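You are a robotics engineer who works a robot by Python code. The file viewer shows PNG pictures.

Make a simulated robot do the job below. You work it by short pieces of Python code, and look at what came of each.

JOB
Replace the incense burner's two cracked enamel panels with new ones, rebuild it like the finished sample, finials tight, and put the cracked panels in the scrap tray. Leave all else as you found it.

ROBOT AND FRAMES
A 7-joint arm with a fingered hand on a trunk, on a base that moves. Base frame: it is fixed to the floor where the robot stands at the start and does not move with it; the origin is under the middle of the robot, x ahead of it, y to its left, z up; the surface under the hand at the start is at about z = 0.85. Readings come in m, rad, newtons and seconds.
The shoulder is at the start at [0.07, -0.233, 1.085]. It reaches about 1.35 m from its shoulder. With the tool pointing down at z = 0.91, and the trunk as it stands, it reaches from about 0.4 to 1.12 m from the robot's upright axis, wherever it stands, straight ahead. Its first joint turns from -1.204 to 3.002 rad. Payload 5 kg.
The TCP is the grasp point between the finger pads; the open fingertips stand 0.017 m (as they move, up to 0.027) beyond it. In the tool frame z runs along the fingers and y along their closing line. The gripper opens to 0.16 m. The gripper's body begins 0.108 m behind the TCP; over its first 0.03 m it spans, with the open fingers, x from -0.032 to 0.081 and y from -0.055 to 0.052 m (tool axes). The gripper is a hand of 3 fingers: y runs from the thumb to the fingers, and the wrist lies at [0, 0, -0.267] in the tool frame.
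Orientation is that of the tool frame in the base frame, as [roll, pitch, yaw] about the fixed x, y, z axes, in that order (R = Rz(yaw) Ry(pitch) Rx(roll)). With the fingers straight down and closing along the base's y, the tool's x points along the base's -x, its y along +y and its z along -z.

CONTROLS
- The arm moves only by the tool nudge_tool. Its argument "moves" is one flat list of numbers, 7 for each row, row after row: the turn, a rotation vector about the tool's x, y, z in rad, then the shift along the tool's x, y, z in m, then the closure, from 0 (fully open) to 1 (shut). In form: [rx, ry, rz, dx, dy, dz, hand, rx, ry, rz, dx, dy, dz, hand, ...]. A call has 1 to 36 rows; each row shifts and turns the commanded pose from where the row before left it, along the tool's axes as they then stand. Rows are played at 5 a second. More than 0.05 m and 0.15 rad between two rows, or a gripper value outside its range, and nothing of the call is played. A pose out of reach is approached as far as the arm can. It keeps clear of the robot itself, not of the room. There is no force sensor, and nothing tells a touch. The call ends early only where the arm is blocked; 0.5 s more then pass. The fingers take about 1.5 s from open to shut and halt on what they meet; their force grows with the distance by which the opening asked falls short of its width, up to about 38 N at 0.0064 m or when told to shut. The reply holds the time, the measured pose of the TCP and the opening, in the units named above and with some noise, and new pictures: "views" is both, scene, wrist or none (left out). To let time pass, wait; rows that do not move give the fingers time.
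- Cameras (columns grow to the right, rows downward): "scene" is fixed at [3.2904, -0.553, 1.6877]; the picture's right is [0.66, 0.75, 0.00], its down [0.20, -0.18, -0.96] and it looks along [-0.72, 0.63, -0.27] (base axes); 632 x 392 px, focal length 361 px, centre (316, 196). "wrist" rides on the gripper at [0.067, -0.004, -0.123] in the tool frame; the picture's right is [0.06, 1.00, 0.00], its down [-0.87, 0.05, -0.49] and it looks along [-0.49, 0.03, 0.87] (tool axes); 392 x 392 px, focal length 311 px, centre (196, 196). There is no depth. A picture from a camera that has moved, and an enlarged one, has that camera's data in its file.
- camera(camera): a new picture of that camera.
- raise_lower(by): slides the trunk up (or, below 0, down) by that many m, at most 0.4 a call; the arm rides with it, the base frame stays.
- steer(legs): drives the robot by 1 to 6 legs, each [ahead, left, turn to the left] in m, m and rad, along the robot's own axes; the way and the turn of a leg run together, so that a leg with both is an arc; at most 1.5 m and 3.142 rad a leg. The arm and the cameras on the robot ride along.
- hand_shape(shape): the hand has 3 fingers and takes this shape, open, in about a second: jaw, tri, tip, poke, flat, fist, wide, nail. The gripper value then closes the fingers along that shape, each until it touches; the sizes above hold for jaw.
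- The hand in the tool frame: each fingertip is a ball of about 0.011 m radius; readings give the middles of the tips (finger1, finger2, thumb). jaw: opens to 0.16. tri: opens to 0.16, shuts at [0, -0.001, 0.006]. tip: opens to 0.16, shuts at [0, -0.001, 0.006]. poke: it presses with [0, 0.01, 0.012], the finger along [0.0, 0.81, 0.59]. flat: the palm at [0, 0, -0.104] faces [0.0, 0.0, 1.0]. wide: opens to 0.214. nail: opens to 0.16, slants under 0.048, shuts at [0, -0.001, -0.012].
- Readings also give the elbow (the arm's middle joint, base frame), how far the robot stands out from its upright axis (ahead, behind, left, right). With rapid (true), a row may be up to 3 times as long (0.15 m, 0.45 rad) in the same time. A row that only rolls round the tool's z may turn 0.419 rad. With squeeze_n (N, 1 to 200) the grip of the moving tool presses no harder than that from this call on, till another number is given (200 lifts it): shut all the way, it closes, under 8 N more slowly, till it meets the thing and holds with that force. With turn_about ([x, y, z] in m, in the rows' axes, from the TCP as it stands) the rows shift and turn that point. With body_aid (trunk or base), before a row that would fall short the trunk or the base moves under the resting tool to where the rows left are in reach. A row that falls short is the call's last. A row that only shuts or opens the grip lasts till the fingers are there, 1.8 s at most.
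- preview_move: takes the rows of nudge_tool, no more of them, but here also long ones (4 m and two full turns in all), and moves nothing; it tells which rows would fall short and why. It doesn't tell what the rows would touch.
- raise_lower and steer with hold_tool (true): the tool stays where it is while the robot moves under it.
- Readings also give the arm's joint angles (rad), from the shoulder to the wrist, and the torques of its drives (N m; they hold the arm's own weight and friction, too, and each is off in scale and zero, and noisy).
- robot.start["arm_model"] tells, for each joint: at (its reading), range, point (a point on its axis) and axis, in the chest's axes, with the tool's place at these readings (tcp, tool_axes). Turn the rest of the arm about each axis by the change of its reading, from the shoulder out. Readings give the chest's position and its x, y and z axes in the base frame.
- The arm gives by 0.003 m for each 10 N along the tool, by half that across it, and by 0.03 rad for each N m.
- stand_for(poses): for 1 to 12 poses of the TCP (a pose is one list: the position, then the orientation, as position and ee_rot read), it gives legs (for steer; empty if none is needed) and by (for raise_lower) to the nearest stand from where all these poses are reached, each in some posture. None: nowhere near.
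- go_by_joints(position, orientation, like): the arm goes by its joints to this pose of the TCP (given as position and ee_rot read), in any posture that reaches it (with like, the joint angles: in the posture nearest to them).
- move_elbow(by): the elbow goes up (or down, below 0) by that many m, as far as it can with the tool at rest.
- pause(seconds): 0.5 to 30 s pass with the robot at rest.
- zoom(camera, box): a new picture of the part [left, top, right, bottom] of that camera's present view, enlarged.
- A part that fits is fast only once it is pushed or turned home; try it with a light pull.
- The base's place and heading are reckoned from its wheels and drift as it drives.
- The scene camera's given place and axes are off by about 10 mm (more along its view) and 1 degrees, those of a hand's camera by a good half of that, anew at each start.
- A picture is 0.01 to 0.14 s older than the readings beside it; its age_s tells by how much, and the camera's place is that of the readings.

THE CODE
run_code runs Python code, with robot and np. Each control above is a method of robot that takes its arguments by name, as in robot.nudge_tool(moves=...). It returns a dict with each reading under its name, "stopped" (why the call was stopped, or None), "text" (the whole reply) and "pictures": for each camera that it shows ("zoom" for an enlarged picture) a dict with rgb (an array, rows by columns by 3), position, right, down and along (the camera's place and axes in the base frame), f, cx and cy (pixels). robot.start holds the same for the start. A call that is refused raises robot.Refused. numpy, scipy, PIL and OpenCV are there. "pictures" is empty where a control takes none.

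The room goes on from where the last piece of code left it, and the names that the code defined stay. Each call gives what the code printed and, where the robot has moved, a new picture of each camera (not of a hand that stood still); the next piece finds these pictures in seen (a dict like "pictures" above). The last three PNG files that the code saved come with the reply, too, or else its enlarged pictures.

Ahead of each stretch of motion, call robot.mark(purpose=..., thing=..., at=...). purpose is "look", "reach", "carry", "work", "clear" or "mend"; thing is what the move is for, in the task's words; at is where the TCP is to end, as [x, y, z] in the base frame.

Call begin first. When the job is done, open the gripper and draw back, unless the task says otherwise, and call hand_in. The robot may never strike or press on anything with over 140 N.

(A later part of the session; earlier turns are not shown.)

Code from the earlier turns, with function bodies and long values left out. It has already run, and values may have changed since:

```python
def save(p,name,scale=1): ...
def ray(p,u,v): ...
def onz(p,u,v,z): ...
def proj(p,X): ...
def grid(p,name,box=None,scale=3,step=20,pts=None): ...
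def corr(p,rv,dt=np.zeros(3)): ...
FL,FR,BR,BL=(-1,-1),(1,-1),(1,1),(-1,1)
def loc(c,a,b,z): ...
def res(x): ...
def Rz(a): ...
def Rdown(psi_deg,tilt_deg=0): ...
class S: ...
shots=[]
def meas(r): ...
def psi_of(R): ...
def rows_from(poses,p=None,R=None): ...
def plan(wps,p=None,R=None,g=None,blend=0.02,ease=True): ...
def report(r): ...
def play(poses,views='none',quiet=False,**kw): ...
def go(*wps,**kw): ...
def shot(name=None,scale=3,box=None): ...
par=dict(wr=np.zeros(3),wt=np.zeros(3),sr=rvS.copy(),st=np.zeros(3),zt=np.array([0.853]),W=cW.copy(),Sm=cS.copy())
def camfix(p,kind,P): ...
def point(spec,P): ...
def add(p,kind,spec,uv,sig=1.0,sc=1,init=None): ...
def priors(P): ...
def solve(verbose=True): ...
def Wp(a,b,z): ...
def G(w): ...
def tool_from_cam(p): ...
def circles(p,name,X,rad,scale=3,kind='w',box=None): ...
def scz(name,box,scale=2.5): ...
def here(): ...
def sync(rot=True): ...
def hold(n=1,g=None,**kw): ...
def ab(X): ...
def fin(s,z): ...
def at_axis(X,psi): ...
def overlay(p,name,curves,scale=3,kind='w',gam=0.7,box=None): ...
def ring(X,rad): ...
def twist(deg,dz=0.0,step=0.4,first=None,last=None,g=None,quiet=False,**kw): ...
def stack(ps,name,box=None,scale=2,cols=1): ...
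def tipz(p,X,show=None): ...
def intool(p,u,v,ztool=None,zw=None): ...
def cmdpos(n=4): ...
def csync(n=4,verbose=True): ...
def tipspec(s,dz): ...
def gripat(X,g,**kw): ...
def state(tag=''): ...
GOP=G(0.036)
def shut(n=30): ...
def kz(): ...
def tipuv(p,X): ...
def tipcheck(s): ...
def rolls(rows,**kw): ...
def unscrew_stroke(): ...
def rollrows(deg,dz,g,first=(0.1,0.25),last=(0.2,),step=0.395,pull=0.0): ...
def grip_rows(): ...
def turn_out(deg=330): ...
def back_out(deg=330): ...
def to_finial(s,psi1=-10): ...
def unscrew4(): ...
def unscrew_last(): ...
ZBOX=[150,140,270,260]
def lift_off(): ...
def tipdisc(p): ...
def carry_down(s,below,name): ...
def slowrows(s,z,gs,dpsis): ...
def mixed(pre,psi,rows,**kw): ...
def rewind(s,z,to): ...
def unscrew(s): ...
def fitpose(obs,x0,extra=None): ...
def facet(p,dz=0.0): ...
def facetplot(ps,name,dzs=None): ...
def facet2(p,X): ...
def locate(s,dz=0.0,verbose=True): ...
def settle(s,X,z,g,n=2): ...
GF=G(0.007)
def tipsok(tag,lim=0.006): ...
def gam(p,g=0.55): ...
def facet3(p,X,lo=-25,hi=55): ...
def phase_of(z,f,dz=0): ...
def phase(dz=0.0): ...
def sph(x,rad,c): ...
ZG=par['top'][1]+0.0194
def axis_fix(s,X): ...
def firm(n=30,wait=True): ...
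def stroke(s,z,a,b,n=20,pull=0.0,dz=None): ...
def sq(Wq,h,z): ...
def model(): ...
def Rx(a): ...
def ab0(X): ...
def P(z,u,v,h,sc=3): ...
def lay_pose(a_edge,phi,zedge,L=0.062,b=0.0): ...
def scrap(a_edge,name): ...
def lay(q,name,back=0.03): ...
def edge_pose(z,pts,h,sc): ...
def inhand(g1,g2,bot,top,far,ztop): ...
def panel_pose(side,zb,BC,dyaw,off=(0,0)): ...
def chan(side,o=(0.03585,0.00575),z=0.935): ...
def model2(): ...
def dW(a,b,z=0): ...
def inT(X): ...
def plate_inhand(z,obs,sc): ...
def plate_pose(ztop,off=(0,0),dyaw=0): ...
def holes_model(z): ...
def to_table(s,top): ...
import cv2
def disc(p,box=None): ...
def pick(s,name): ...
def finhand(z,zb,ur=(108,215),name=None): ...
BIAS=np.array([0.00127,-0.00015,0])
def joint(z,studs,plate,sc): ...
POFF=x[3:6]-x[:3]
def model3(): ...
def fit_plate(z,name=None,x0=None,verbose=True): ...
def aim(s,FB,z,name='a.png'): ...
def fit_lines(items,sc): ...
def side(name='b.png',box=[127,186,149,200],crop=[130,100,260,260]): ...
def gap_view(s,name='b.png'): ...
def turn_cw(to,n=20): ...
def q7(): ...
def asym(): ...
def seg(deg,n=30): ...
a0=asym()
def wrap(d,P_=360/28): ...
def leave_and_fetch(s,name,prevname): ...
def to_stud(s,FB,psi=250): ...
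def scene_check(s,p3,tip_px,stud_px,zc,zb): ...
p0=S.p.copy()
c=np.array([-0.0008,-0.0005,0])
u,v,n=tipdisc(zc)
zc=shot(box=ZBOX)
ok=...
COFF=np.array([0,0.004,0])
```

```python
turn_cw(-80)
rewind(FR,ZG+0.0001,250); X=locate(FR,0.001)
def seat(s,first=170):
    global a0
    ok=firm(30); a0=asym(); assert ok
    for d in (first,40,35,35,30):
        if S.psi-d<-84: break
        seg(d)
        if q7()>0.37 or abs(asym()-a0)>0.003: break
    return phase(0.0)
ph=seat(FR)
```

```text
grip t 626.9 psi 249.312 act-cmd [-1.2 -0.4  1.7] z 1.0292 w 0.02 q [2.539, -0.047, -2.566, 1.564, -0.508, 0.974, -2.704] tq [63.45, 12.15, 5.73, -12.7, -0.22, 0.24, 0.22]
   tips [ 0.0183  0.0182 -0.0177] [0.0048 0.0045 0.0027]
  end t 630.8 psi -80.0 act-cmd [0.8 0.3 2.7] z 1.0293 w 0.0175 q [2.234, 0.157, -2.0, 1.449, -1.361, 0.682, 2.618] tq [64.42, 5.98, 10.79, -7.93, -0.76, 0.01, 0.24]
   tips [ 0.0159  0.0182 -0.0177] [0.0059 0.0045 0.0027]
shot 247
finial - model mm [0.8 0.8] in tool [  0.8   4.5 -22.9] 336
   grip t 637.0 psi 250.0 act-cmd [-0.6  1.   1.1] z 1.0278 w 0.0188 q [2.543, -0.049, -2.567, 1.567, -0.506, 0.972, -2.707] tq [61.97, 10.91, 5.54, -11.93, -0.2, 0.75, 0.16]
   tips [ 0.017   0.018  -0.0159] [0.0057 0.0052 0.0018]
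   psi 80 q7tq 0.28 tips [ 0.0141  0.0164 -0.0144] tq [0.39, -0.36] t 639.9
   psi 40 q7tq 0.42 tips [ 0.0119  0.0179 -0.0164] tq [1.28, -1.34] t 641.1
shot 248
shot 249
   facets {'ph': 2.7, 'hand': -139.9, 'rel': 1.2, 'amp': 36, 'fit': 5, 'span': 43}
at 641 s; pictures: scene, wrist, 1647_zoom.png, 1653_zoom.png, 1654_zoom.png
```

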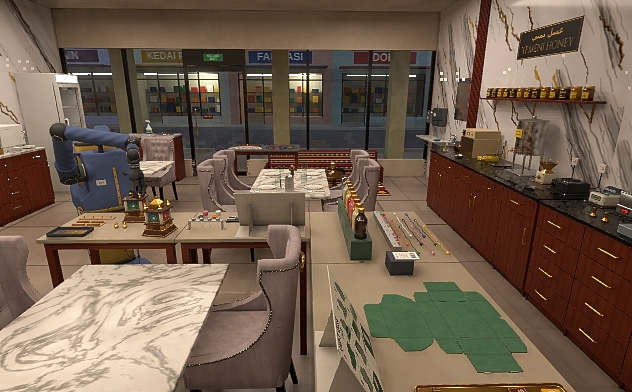

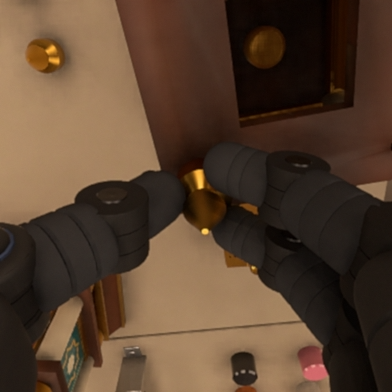

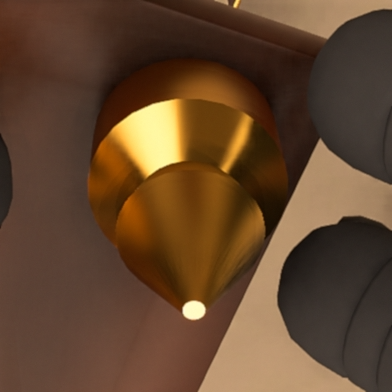

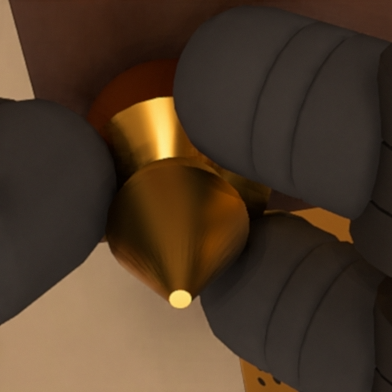

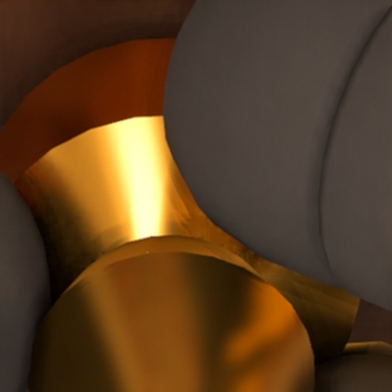

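```python
robot.mark(purpose='mend',thing='second finial (grip anew to tighten)',at=list(fin(FR,ZG-0.001)))
play([(S.p,S.R,G(0.024)),(S.p,S.R,GOP)],quiet=True); csync(3)
def tune(s,dz=0.0,vt=322):
    """finial's place in the open hand -> shift that puts it at the good grip"""
    z=shot(box=ZBOX); u,v,n=tipdisc(z); t=intool(z,u,v,zw=par['tip'][1]+dz); print('disc',round(u,1),round(v,1),n,'in tool',(t*1000).round(1),'cmd z',S.p[2].round(4),'axis-model',((S.p+S.R@COFF-fin(s,S.p[2]))*1000).round(1)); return t
t=tune(FR)
```

```text
csync [-0.1 -0.2  1.1] [ 0.  0. -0.] actual-cmd [-0.1  1.4  0.7]
shot 250
disc 180.9 306.8 331 in tool [  0.4   3.2 -21.8] cmd z 1.0273 axis-model [-0.1 -0.2  0. ]
at 643 s; pictures: scene, wrist, 1668_zoom.png
```

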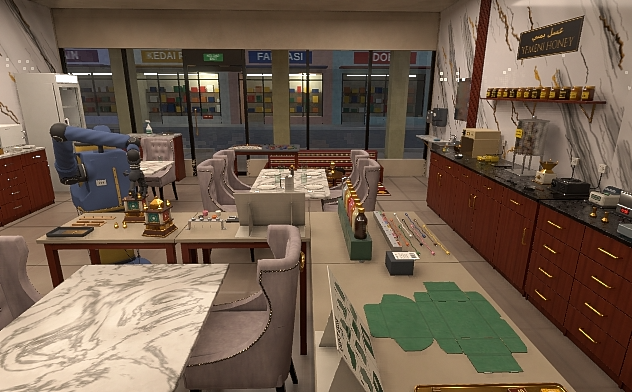

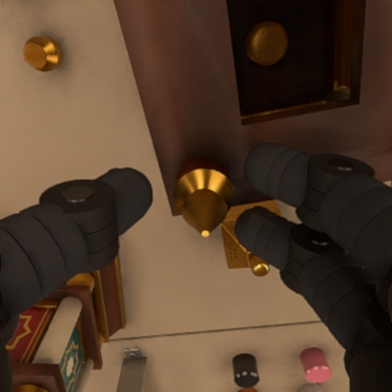

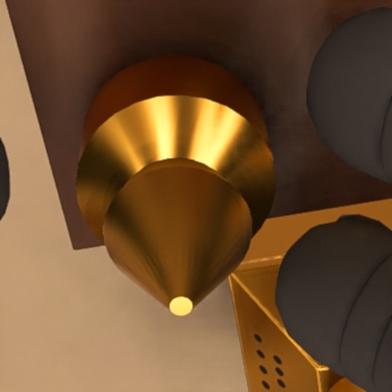

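```python
def lower_to(t,zt=-0.0241):
    d=np.array([t[0]*0.7,(t[1]-0.0042)*0.7,t[2]-zt]); print('shift',(d*1000).round(1))
    play([(S.p+S.R@d*0.5,S.R,S.g),(S.p+S.R@d,S.R,G(0.03))],quiet=True)
lower_to(t); t=tune(FR)
def finish(s,maxn=12):
    ph=phase(0.0); prev=ph['rel']; tot=0; tq=[]
    for i in range(maxn):
        if S.psi-9<-86: return None
        seg(9); tq.append(q7()); ph=phase(0.0); sl_=wrap(ph['rel']-prev); prev=ph['rel']; tot+=9-sl_; print('      slip',round(sl_,1))
        if sl_>4.5 or q7()>0.85 or abs(asym()-a0)>0.003: break
    print('followed',round(tot),'peak',max(tq)); return tot,max(tq)
robot.mark(purpose='work',thing='second finial (tighten)',at=list(S.p))
ok=firm(30); a0=asym(); assert ok
res=finish(FR); state('end')
```

```text
shift [ 0.3 -0.7  2.3]
shot 251
disc 191.6 330.3 334 in tool [ -0.5   4.3 -24.6] cmd z 1.025 axis-model [ 0.2 -0.9  0. ]
   grip t 645.6 psi 40.0 act-cmd [ 0.8  0.7 -0.2] z 1.0247 w 0.0153 q [2.281, 0.134, -2.1, 1.457, -1.253, 0.744, 0.552] tq [70.44, 4.18, 13.44, -9.37, -0.13, 0.72, 0.25]
   tips [ 0.017   0.0151 -0.0142] [0.0046 0.0044 0.003 ]
shot 252
shot 253
   facets {'ph': 3.7, 'hand': -140.0, 'rel': 2.2, 'amp': 29, 'fit': 7, 'span': 61}
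   psi 31 q7tq 0.39 tips [ 0.017   0.0151 -0.0142] tq [-0.59, 1.42] t 646.4
shot 254
shot 255
   facets {'ph': 10.2, 'hand': -148.8, 'rel': 4.6, 'amp': 32, 'fit': 7, 'span': 58}
      slip 2.4
   psi 22 q7tq 0.36 tips [ 0.017   0.0151 -0.0142] tq [-0.06, 0.91] t 647.1
shot 256
shot 257
   facets {'ph': 2.4, 'hand': -157.9, 'rel': 6.0, 'amp': 36, 'fit': 7, 'span': 57}
      slip 1.4
   psi 13 q7tq 0.44 tips [ 0.017   0.0151 -0.0142] tq [-0.38, 1.57] t 647.8
shot 258
shot 259
   facets {'ph': 6.3, 'hand': -166.8, 'rel': 6.0, 'amp': 30, 'fit': 7, 'span': 57}
      slip 0.0
   psi 4 q7tq 0.43 tips [ 0.017   0.0151 -0.0142] tq [-0.02, 0.97] t 648.6
shot 260
shot 261
   facets {'ph': 11.1, 'hand': -175.4, 'rel': 6.5, 'amp': 34, 'fit': 6, 'span': 57}
      slip 0.5
   psi -5 q7tq 0.44 tips [ 0.017   0.0151 -0.0142] tq [-0.16, 1.38] t 649.4
shot 262
shot 263
   facets {'ph': 2.5, 'hand': 175.4, 'rel': 7.1, 'amp': 33, 'fit': 7, 'span': 56}
      slip 0.6
   psi -14 q7tq 0.52 tips [ 0.017   0.0151 -0.0142] tq [-0.18, 0.6] t 650.1
shot 264
shot 265
numpy/_core/fromnumeric.py:3860: RuntimeWarning: Mean of empty slice.
  return _methods._mean(a, axis=axis, dtype=dtype,
numpy/_core/_methods.py:144: RuntimeWarning: invalid value encountered in scalar divide
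  ret = ret.dtype.type(ret / rcount)
Traceback (most recent call last):
  File "code186", line 9, in finish
    seg(9); tq.append(q7()); ph=phase(0.0); sl_=wrap(ph['rel']-prev); prev=ph['rel']; tot+=9-sl_; print('      slip',round(sl_,1))
                                ~~~~~^^^^^
  File "code69", line 23, in phase
    z=shot(box=ZBOX); f=shot(box=FBOX); r=phase_of(z,f,dz); print('   facets',r); return r
                                          ~~~~~~~~^^^^^^^^
  File "code69", line 20, in phase_of
    u,v,n=tipdisc(z); X=onz(camfix(z,'w',par),u,v,par['tip'][1]+dz); X[2]=par['top'][1]+0.0155+dz; return facet3(f,X)
                                                                                                          ~~~~~~^^^^^
  File "code69", line 18, in facet3
    return dict(ph=round(float(ph),1),hand=round(float(np.degrees(a0)),1),rel=round(float((ph-np.degrees(a0))%(360/28)),1),amp=round(np.hypot(k[-1],k[-2])*1e6),fit=round(np.median(abs(e))*1e6),span=int(m.sum()/4))
                                                                                                                                                                    ~~~~~^^^^^^^^^^^^^^^^^^^^^^^
ValueError: cannot convert float NaN to integer
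at 650 s; pictures: scene, wrist, 1691_zoom.png, 1693_zoom.png, 1694_zoom.png
```

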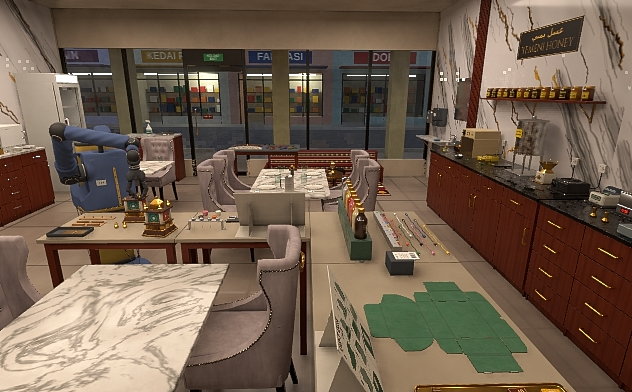

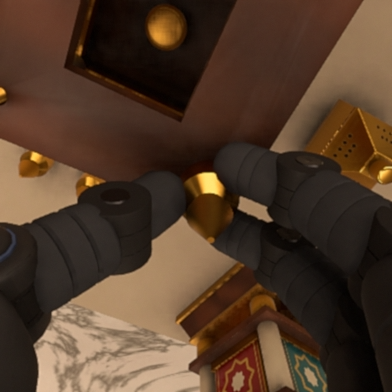

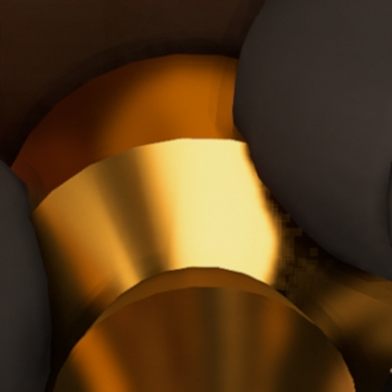

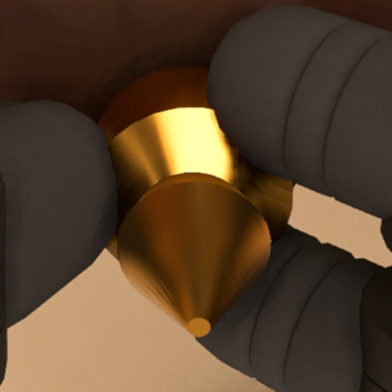

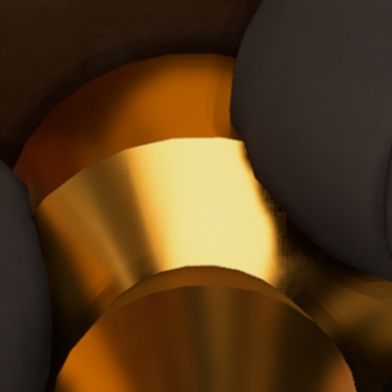

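```python
_tipdisc_old=tipdisc
def tipdisc(p):
    """tip disc of the finial: bright and golden, near its usual place"""
    a=p['rgb'].astype(float); sat=(a[...,0]-a[...,2])/(a[...,0]+8)
    u,v,n=_tipdisc_old(p)
    if 270<n<430 and 160<u<215 and 285<v<350: return u,v,n
    g=cv2.GaussianBlur((a[...,0]+a[...,1])*(sat>0.6),(0,0),1.5); resp=cv2.GaussianBlur(g,(0,0),6)-cv2.GaussianBlur(g,(0,0),12)
    m=np.ones_like(resp,bool); m[295:350,165:215]=False; resp[m]=-1e9; v,u=np.unravel_index(resp.argmax(),resp.shape)
    w=g[v-16:v+17,u-16:u+17]; mm=w>0.82*w[13:20,13:20].mean(); n,lab=cv2.connectedComponents(mm.astype(np.uint8)); mm=lab==lab[16,16]; yy,xx=np.nonzero(mm)
    return u-16+xx.mean()+.5,v-16+yy.mean()+.5,mm.sum()
for i in (262,264,123,217,231): print(i,tipdisc(shots[i]))
print(phase_of(shots[264],shots[265],0))
res=finish(FR,8); state('end')
```

```text
262 (np.float64(198.53412969283278), np.float64(328.11774744027304), np.int64(293))
264 (np.float64(197.93478260869566), np.float64(326.6170568561873), np.int64(299))
123 (np.float64(182.5313725490196), np.float64(315.4294117647059), np.int64(255))
217 (np.float64(181.93542435424354), np.float64(338.7509225092251), np.int64(271))
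231 (np.float64(184.86521739130436), np.float64(318.7724637681159), np.int64(345))
{'ph': 10.5, 'hand': 166.4, 'rel': 11.3, 'amp': 27, 'fit': 8, 'span': 57}
shot 266
shot 267
   facets {'ph': 10.6, 'hand': 166.4, 'rel': 11.4, 'amp': 27, 'fit': 8, 'span': 57}
   psi -23 q7tq 0.51 tips [ 0.017   0.0163 -0.0142] tq [-0.47, -0.3] t 651.4
shot 268
shot 269
   facets {'ph': 3.0, 'hand': 157.8, 'rel': 12.4, 'amp': 33, 'fit': 7, 'span': 53}
      slip 1.0
   psi -32 q7tq 0.46 tips [ 0.0141  0.0163 -0.0142] tq [-0.3, -1.0] t 652.2
shot 270
shot 271
   facets {'ph': 11.6, 'hand': 148.5, 'rel': 4.6, 'amp': 35, 'fit': 6, 'span': 47}
      slip 5.1
followed 12 peak 0.51
end t 652.2 psi -32.0 act-cmd [-0.3  0.5  0.4] z 1.0251 w 0.0144 q [2.3, 0.14, -2.119, 1.482, -1.216, 0.75, 1.827] tq [72.13, 8.23, 11.74, -12.23, -0.3, -1.0, 0.46]
at 652 s; pictures: scene, wrist, 1700_zoom.png, 1702_zoom.png, 1703_zoom.png
```

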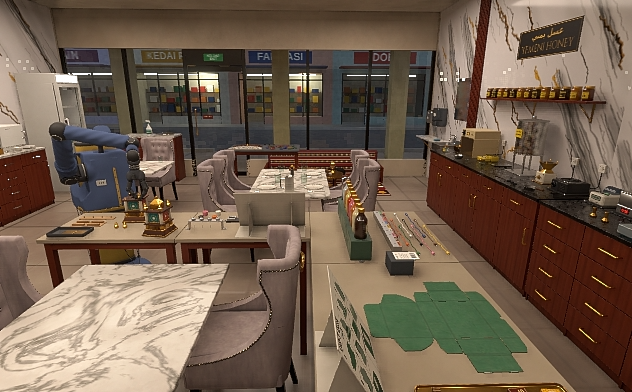

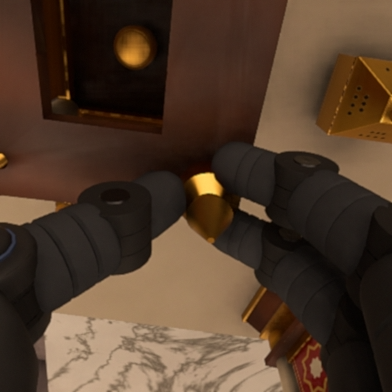

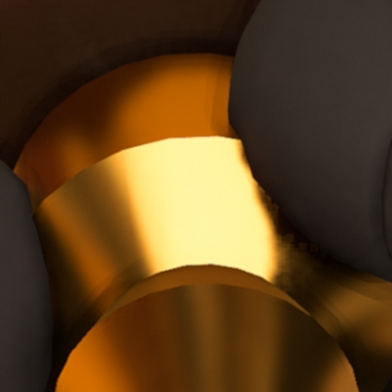

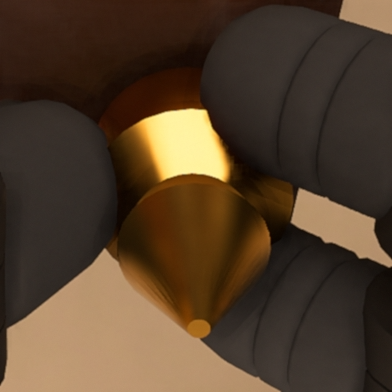

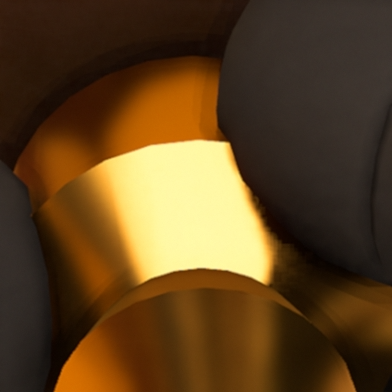

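```python
import inspect
p=shot('a.png',scale=3)
r=robot.camera(camera='scene'); 
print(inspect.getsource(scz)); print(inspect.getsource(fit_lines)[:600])
tipsok('now')
```

```text
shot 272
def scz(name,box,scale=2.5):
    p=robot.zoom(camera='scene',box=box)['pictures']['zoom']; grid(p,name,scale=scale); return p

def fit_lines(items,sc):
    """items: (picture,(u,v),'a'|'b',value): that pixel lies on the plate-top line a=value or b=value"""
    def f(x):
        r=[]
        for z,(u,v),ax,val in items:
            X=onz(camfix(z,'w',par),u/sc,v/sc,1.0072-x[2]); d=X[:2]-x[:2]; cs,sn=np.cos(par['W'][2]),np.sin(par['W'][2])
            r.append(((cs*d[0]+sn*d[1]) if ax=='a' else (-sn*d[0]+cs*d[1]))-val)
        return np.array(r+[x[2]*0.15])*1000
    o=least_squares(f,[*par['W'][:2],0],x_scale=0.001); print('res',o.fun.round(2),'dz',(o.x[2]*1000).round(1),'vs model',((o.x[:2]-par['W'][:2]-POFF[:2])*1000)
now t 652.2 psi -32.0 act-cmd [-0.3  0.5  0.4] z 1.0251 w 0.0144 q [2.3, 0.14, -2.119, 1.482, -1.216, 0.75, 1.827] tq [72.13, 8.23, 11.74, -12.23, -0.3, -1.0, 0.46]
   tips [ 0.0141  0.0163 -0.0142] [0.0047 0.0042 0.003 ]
at 652 s; pictures: a.png
```

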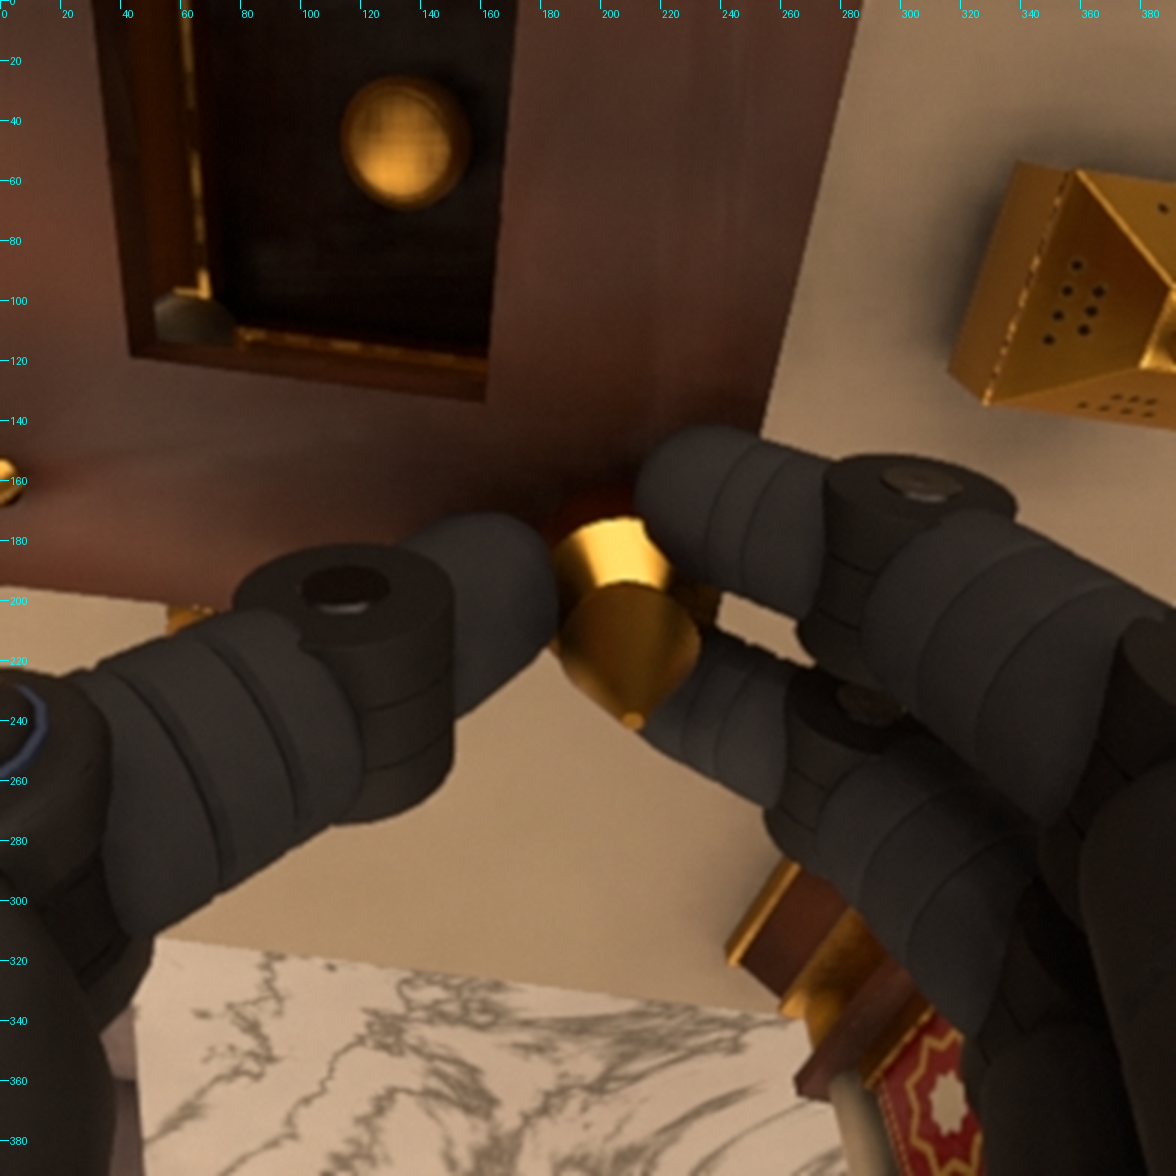

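```python
FRs=(1,-1)
robot.mark(purpose='work',thing='finial',at=list(fin(FRs,1.0258)))
rewind(FRs,1.0259,50)
t=tune(FRs,0.001)
state()
```

```text
shot 273
disc 188.5 313.6 351 in tool [  1.    3.9 -23.8] cmd z 1.0259 axis-model [0. 0. 0.]
 t 654.5 psi 50.0 act-cmd [0.7 2.  1.1] z 1.027 w 0.0367 q [2.375, 0.086, -2.26, 1.491, -1.04, 0.841, 0.478] tq [66.91, 6.75, 9.96, -11.19, -0.18, 0.13, 0.2]
at 654 s; pictures: scene, wrist, 1718_zoom.png
```

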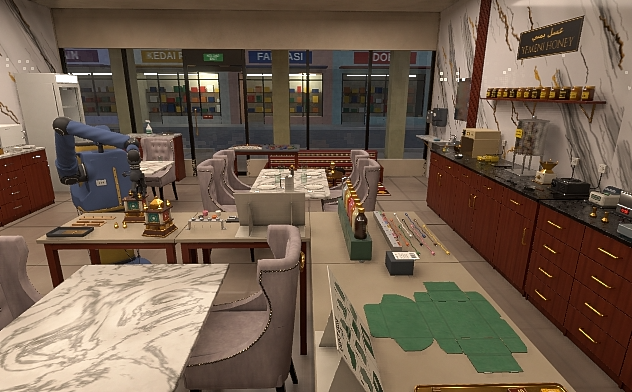

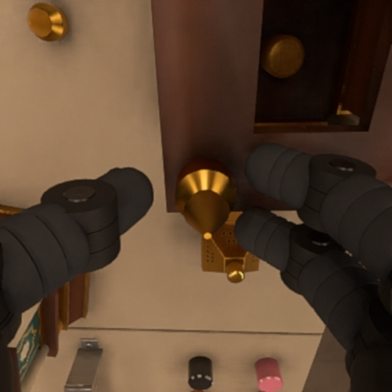

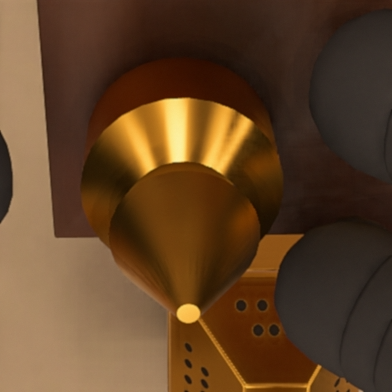

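```python
lower_to(t,zt=-0.0249)
t=tune(FRs,0.001); state()
```

```text
shift [ 0.7 -0.2  1.1]
shot 274
disc 186.8 333.8 334 in tool [  0.2   3.7 -26.1] cmd z 1.0248 axis-model [-0.3 -0.7  0. ]
 t 656.3 psi 50.0 act-cmd [-0.3  0.1 -0.1] z 1.0247 w 0.0301 q [2.375, 0.089, -2.26, 1.496, -1.038, 0.838, 0.48] tq [64.96, 6.89, 9.62, -10.71, -0.27, 0.14, 0.22]
at 656 s; pictures: scene, wrist, 1722_zoom.png
```

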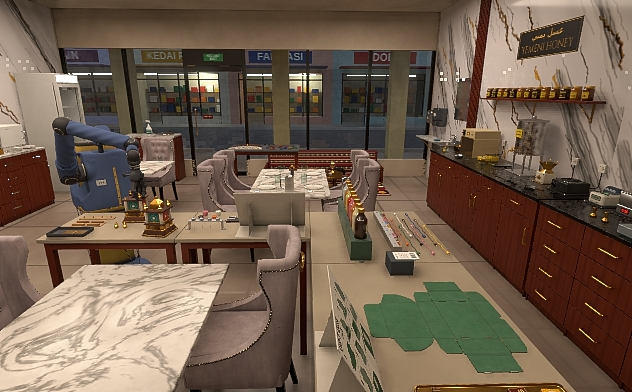

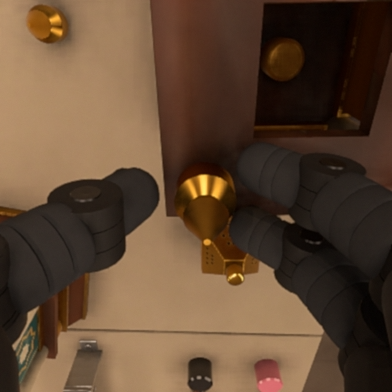

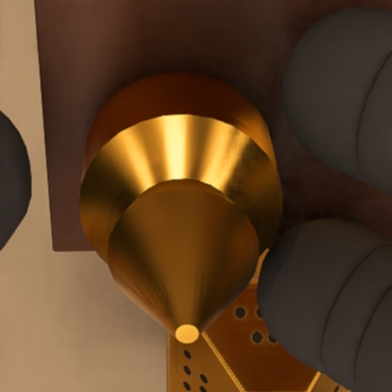

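```python
play([(S.p+[0,0,0.0011],S.R,G(0.026))],quiet=True)
t=tune(FRs,0.001); state()
u,v,n=tipdisc(shots[-1])
if 317<v<330:
    ok=firm(30); a0=asym(); print(ok,a0)
```

```text
shot 275
disc 188.8 330.0 334 in tool [ -0.8   4.1 -24.2] cmd z 1.0259 axis-model [-0.3 -0.7  0. ]
 t 657.1 psi 50.0 act-cmd [-1.1 -0.4  0.7] z 1.0266 w 0.0252 q [2.375, 0.089, -2.26, 1.496, -1.04, 0.838, 0.478] tq [66.82, 6.4, 9.83, -10.79, -0.26, 0.21, 0.2]
at 657 s; pictures: scene, wrist, 1726_zoom.png
```

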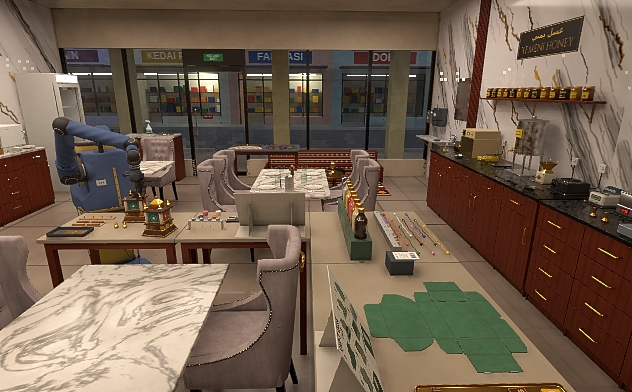

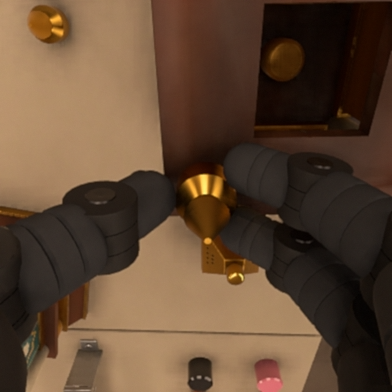

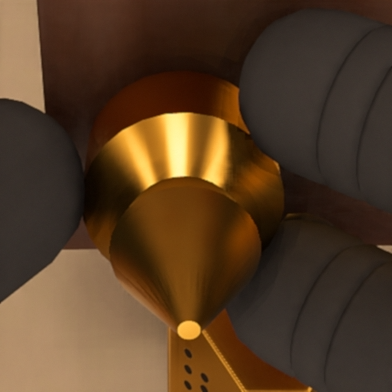

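```python
ok=firm(30); a0=asym(); print(ok,a0)
if ok: print(finish(FRs,6))
```

```text
grip t 659.7 psi 50.0 act-cmd [ 0.3  1.7 -0.1] z 1.0258 w 0.0151 q [2.375, 0.087, -2.26, 1.496, -1.04, 0.84, 0.478] tq [71.05, 5.96, 12.31, -12.22, 0.4, -0.02, 0.23]
   tips [ 0.0155  0.0189 -0.0174] [0.0064 0.0061 0.0044]
True -0.0034000000000000002
shot 276
shot 277
   facets {'ph': 12.5, 'hand': -130.0, 'rel': 1.1, 'amp': 31, 'fit': 8, 'span': 63}
   psi 41 q7tq 0.56 tips [ 0.0155  0.0189 -0.0174] tq [0.02, 0.29] t 660.4
shot 278
shot 279
   facets {'ph': 9.2, 'hand': -138.7, 'rel': 6.4, 'amp': 34, 'fit': 7, 'span': 58}
      slip 5.3
followed 4 peak 0.56
(3.6999999999999993, 0.56)
at 660 s; pictures: scene, wrist, 1733_zoom.png, 1735_zoom.png, 1736_zoom.png
```

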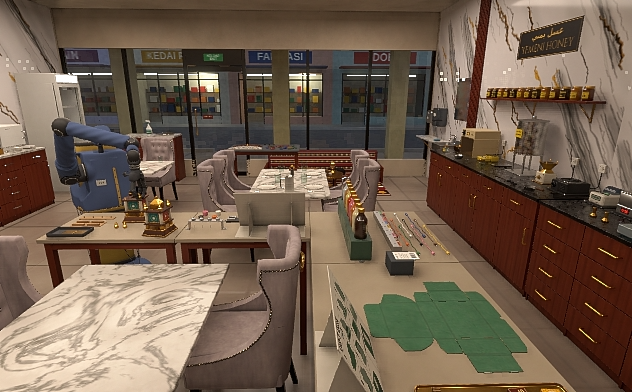

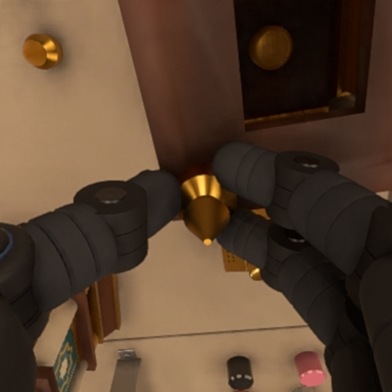

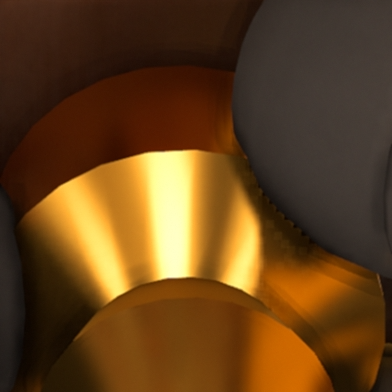

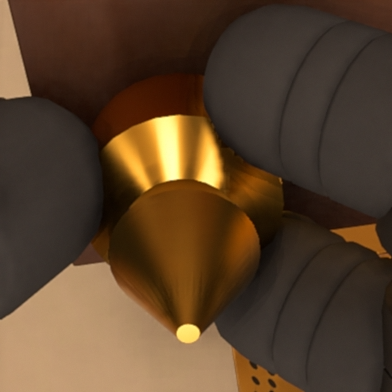

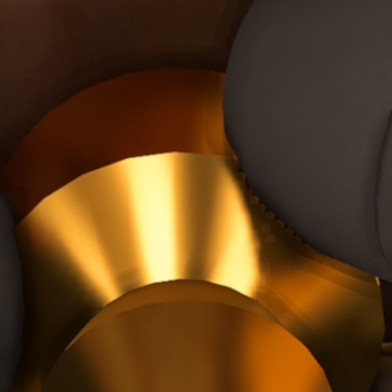

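```python
print(finish(FRs,4))
```

```text
shot 280
shot 281
   facets {'ph': 9.2, 'hand': -138.7, 'rel': 6.5, 'amp': 34, 'fit': 7, 'span': 59}
   psi 32 q7tq 0.59 tips [ 0.0155  0.0189 -0.0174] tq [0.22, 0.59] t 661.1
shot 282
shot 283
   facets {'ph': 1.3, 'hand': -147.3, 'rel': 7.1, 'amp': 30, 'fit': 7, 'span': 56}
      slip 0.6
   psi 23 q7tq 0.60 tips [ 0.0155  0.0189 -0.0174] tq [-0.27, -0.3] t 661.9
shot 284
shot 285
   facets {'ph': 7.3, 'hand': -156.2, 'rel': 9.3, 'amp': 30, 'fit': 7, 'span': 55}
      slip 2.2
   psi 14 q7tq 0.14 tips [ 0.0135  0.0189 -0.0174] tq [0.38, -1.23] t 662.7
shot 286
shot 287
   facets {'ph': 7.0, 'hand': -165.6, 'rel': 5.4, 'amp': 32, 'fit': 7, 'span': 53}
      slip 9.0
followed 15 peak 0.6
(15.242857142857142, 0.6)
at 663 s; pictures: scene, wrist, 1745_zoom.png, 1747_zoom.png, 1748_zoom.png
```

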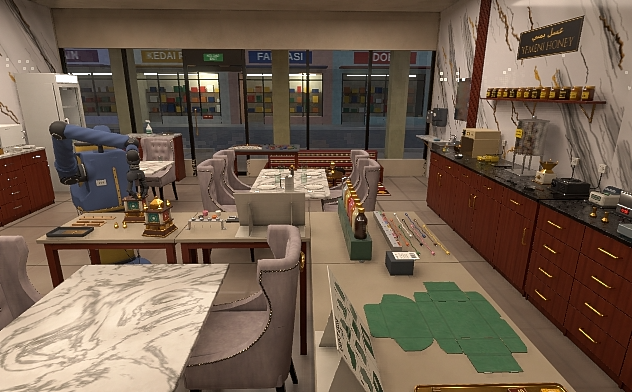

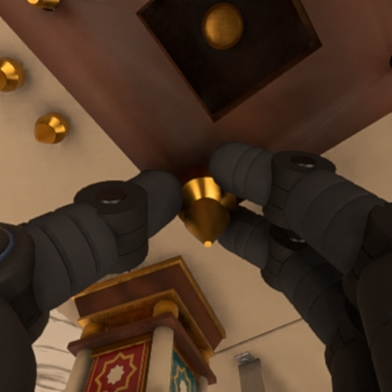

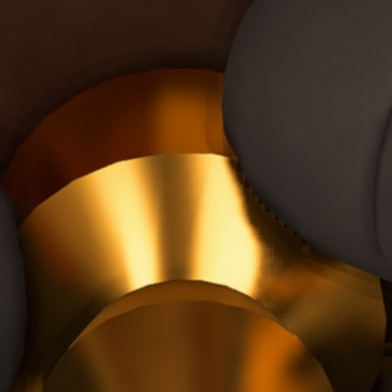

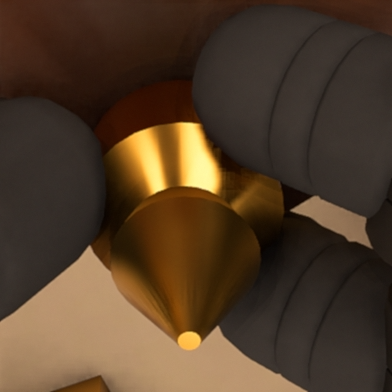

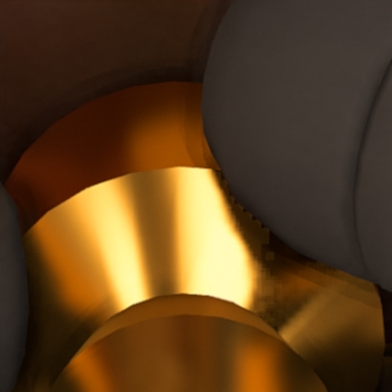

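```python
p=shot(); overlay(p,'a.png',model3(),scale=3); state()
print(par['W'],POFF)
```

```text
shot 288
 t 662.7 psi 14.0 act-cmd [-2.2  0.2 -0.6] z 1.0252 w 0.0144 q [2.316, 0.127, -2.149, 1.484, -1.183, 0.77, 1.038] tq [74.42, 7.78, 12.55, -13.11, 0.38, -1.23, 0.14]
[0.74407609 0.03934347 0.94816833] [-0.00056148 -0.00028217  0.00010395]
at 663 s; pictures: a.png
```

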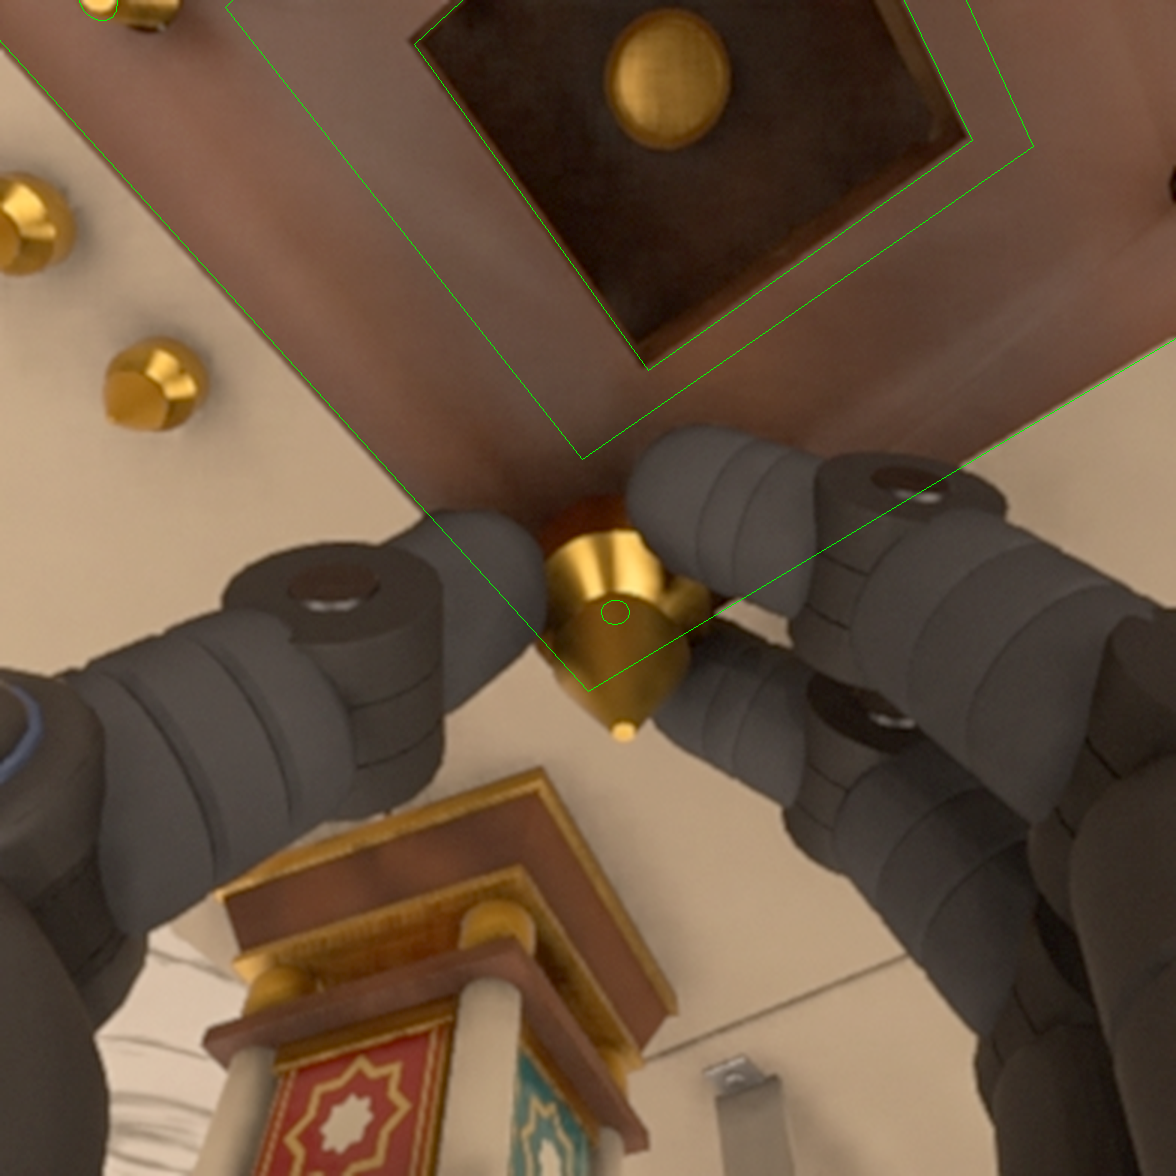

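```python
print(FL,FR,BR,BL)
leave_and_fetch(BR,'finial','finial')
p=shot('a.png',scale=2)
```

```text
(-1, -1) (1, -1) (1, 1) (-1, 1)
csync [ 0.2 -0.  -0.4] [-0.   -0.01  0.01] actual-cmd [0.5 1.3 1.2]
lowest 1.06994770914803 sample 0.19758908621339452 16
t 668.2 stopped None pos [ 0.8274 -0.1115  0.9266] err mm [-0.9 -0.6  1.6] roterr [-0.19  0.03  0.2 ] psi -125.8 w 0.0368 q [2.334, 0.272, -2.416, 1.642, -0.934, 0.681, -2.812]
csync [-0.5 -0.   0.6] [-0.01  0.01  0.01] actual-cmd [-0.7  0.1  1.2]
shot 289
at 668 s; pictures: scene, wrist, a.png
```

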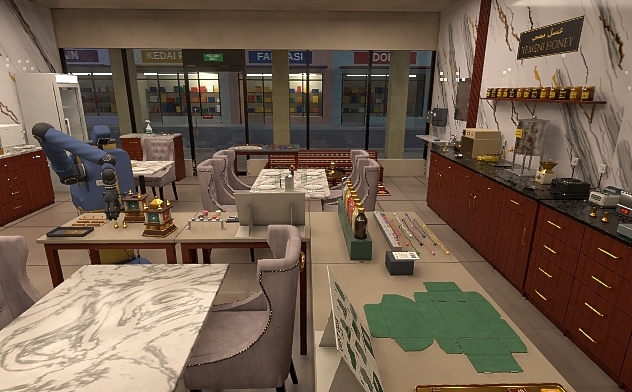

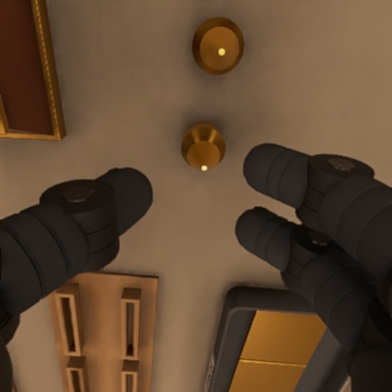

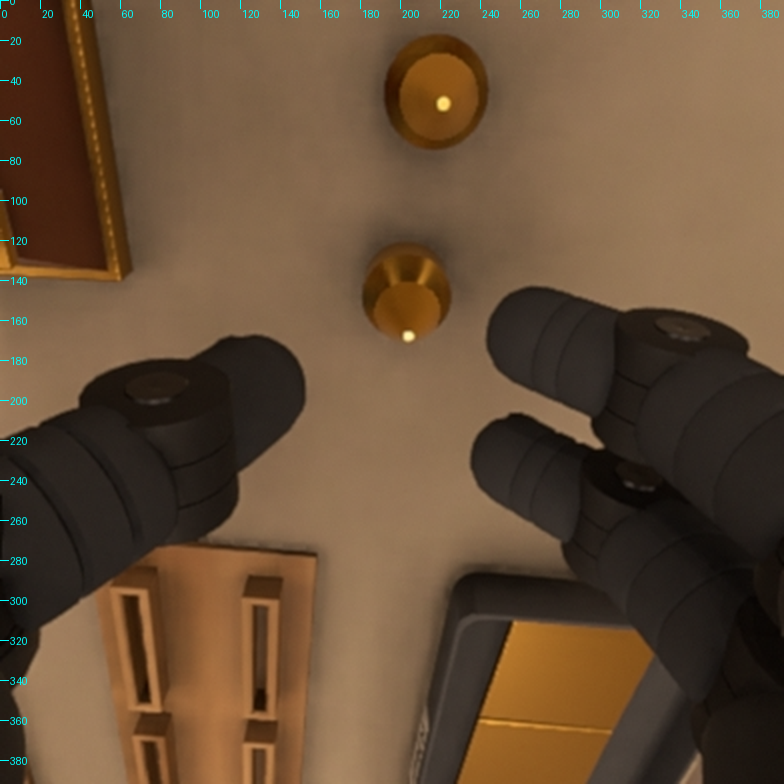

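```python
za,zg,zc,zb=pick(BR,'finial')
FB,FA=finhand(zc,zb); FB+=BIAS; print(FB)
grid(zc,'a.png',scale=2)
```

```text
shot 290
tip 193.0276073619632 209.48159509202455 326 [ 1.3  3.8 32.6]
shot 291
tip 193.34240687679082 328.79799426934096 349 [ -0.9   4.6 -23.9]
grip t 671.0 psi 234 act-cmd [-0.6  0.2  0.5] z 0.87 w 0.0156 q [2.265, 0.278, -2.417, 1.663, -0.901, 0.602, -2.784] tq [70.71, -2.21, 11.94, -8.96, -0.16, 0.2, 0.21]
   tips [ 0.0166  0.0174 -0.0175] [0.0057 0.0054 0.0044]
shot 292
lift t 672.1 psi 234 act-cmd [-0.4 -1.   0.1] z 0.8816 w 0.0156 q [2.279, 0.279, -2.416, 1.66, -0.909, 0.616, -2.789] tq [70.1, -3.15, 12.03, -9.06, -0.26, 0.29, 0.19]
   tips [ 0.0166  0.0174 -0.0175] [0.0057 0.0054 0.0044]
shot 293
(np.float64(196.0380281690141), np.float64(339.2971830985916), np.int64(355)) (np.float64(196.61730205278593), np.float64(338.74046920821115), np.int64(341)) bottom below TCP 0.018675975791525523
bottom [-2.2   3.66] rms 0.02 36 tip [-2.04  5.02] tilt deg [-0.2 -1.8]
[-0.00093385  0.00350661  0.01867598]
at 672 s; pictures: scene, wrist, a.png
```

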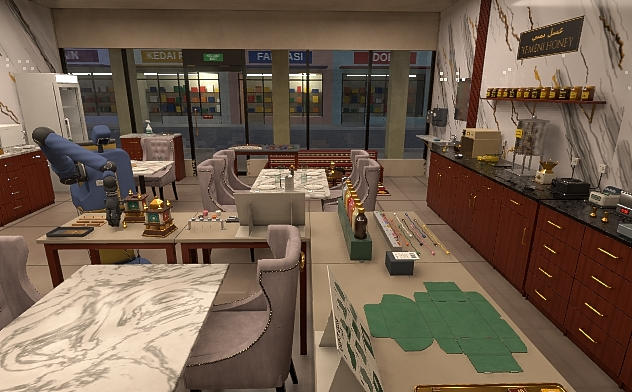

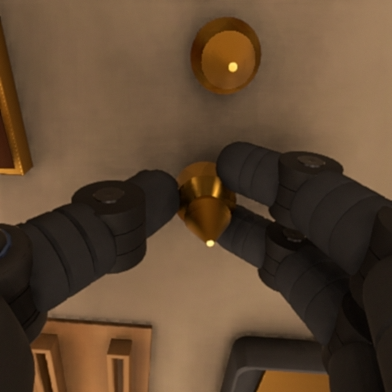

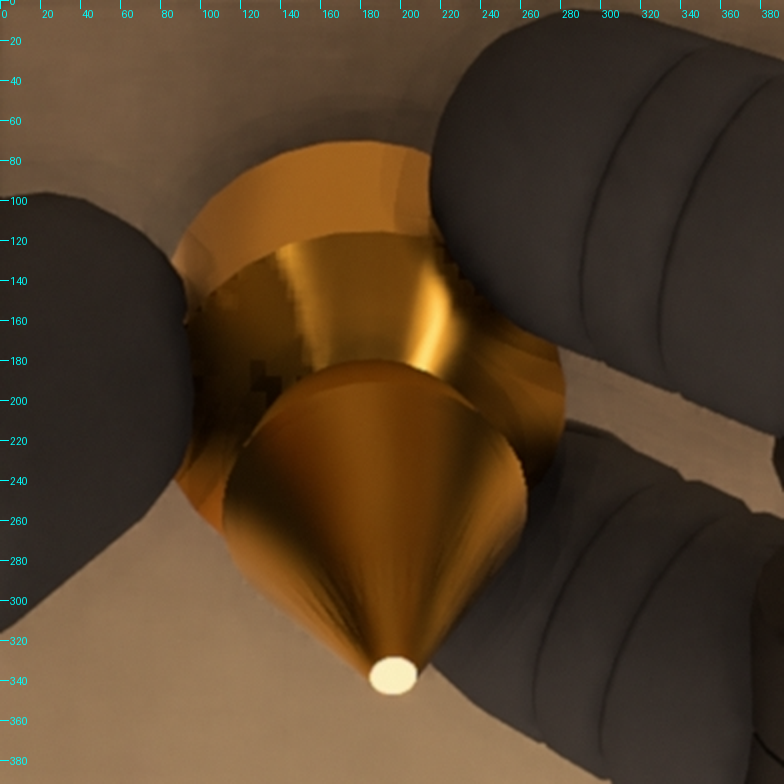

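```python
to_stud(BR,FB)
p=shot(); overlay(p,'a.png',model3(),scale=3)
zc2=shot(box=ZBOX); FB2,FA2=finhand(zc2,zb); FB2+=BIAS
pa,Ra=here(); print('bottom vs stud (mm)',((pa+Ra@(FB2-[0,0.0011,0])-fin(BR,1.0215))*1000).round(1))
p3=gap_view(BR)
```

```text
csync [ 0.  -0.1 -0.4] [-0.01 -0.01 -0.02] actual-cmd [-0.4 -0.9  0.5]
lowest 1.0774254781576473
t 676.9 stopped None pos [0.7306 0.1053 1.044 ] err mm [-1.  -0.1  0.8] roterr [-0.09 -0.07 -0.27] psi -110.3 w 0.0142 q [2.456, 0.059, -2.187, 1.634, -0.97, 0.843, -2.806]
above stud t 676.9 psi 250 act-cmd [-1.4 -0.7  1.1] z 1.0443 w 0.0142 q [2.456, 0.059, -2.187, 1.634, -0.97, 0.843, -2.806] tq [61.15, 10.79, 10.03, -11.2, -0.17, 0.1, 0.24]
   tips [ 0.0166  0.0174 -0.0172] [0.0057 0.0054 0.0054]
shot 294
shot 295
bottom [-2.    3.66] rms 0.035 33 tip [-1.17  4.43] tilt deg [-1.1 -1. ]
bottom vs stud (mm) [-1.3 -0.6  4.1]
at 677 s; pictures: scene, wrist, a.png, b.png
```

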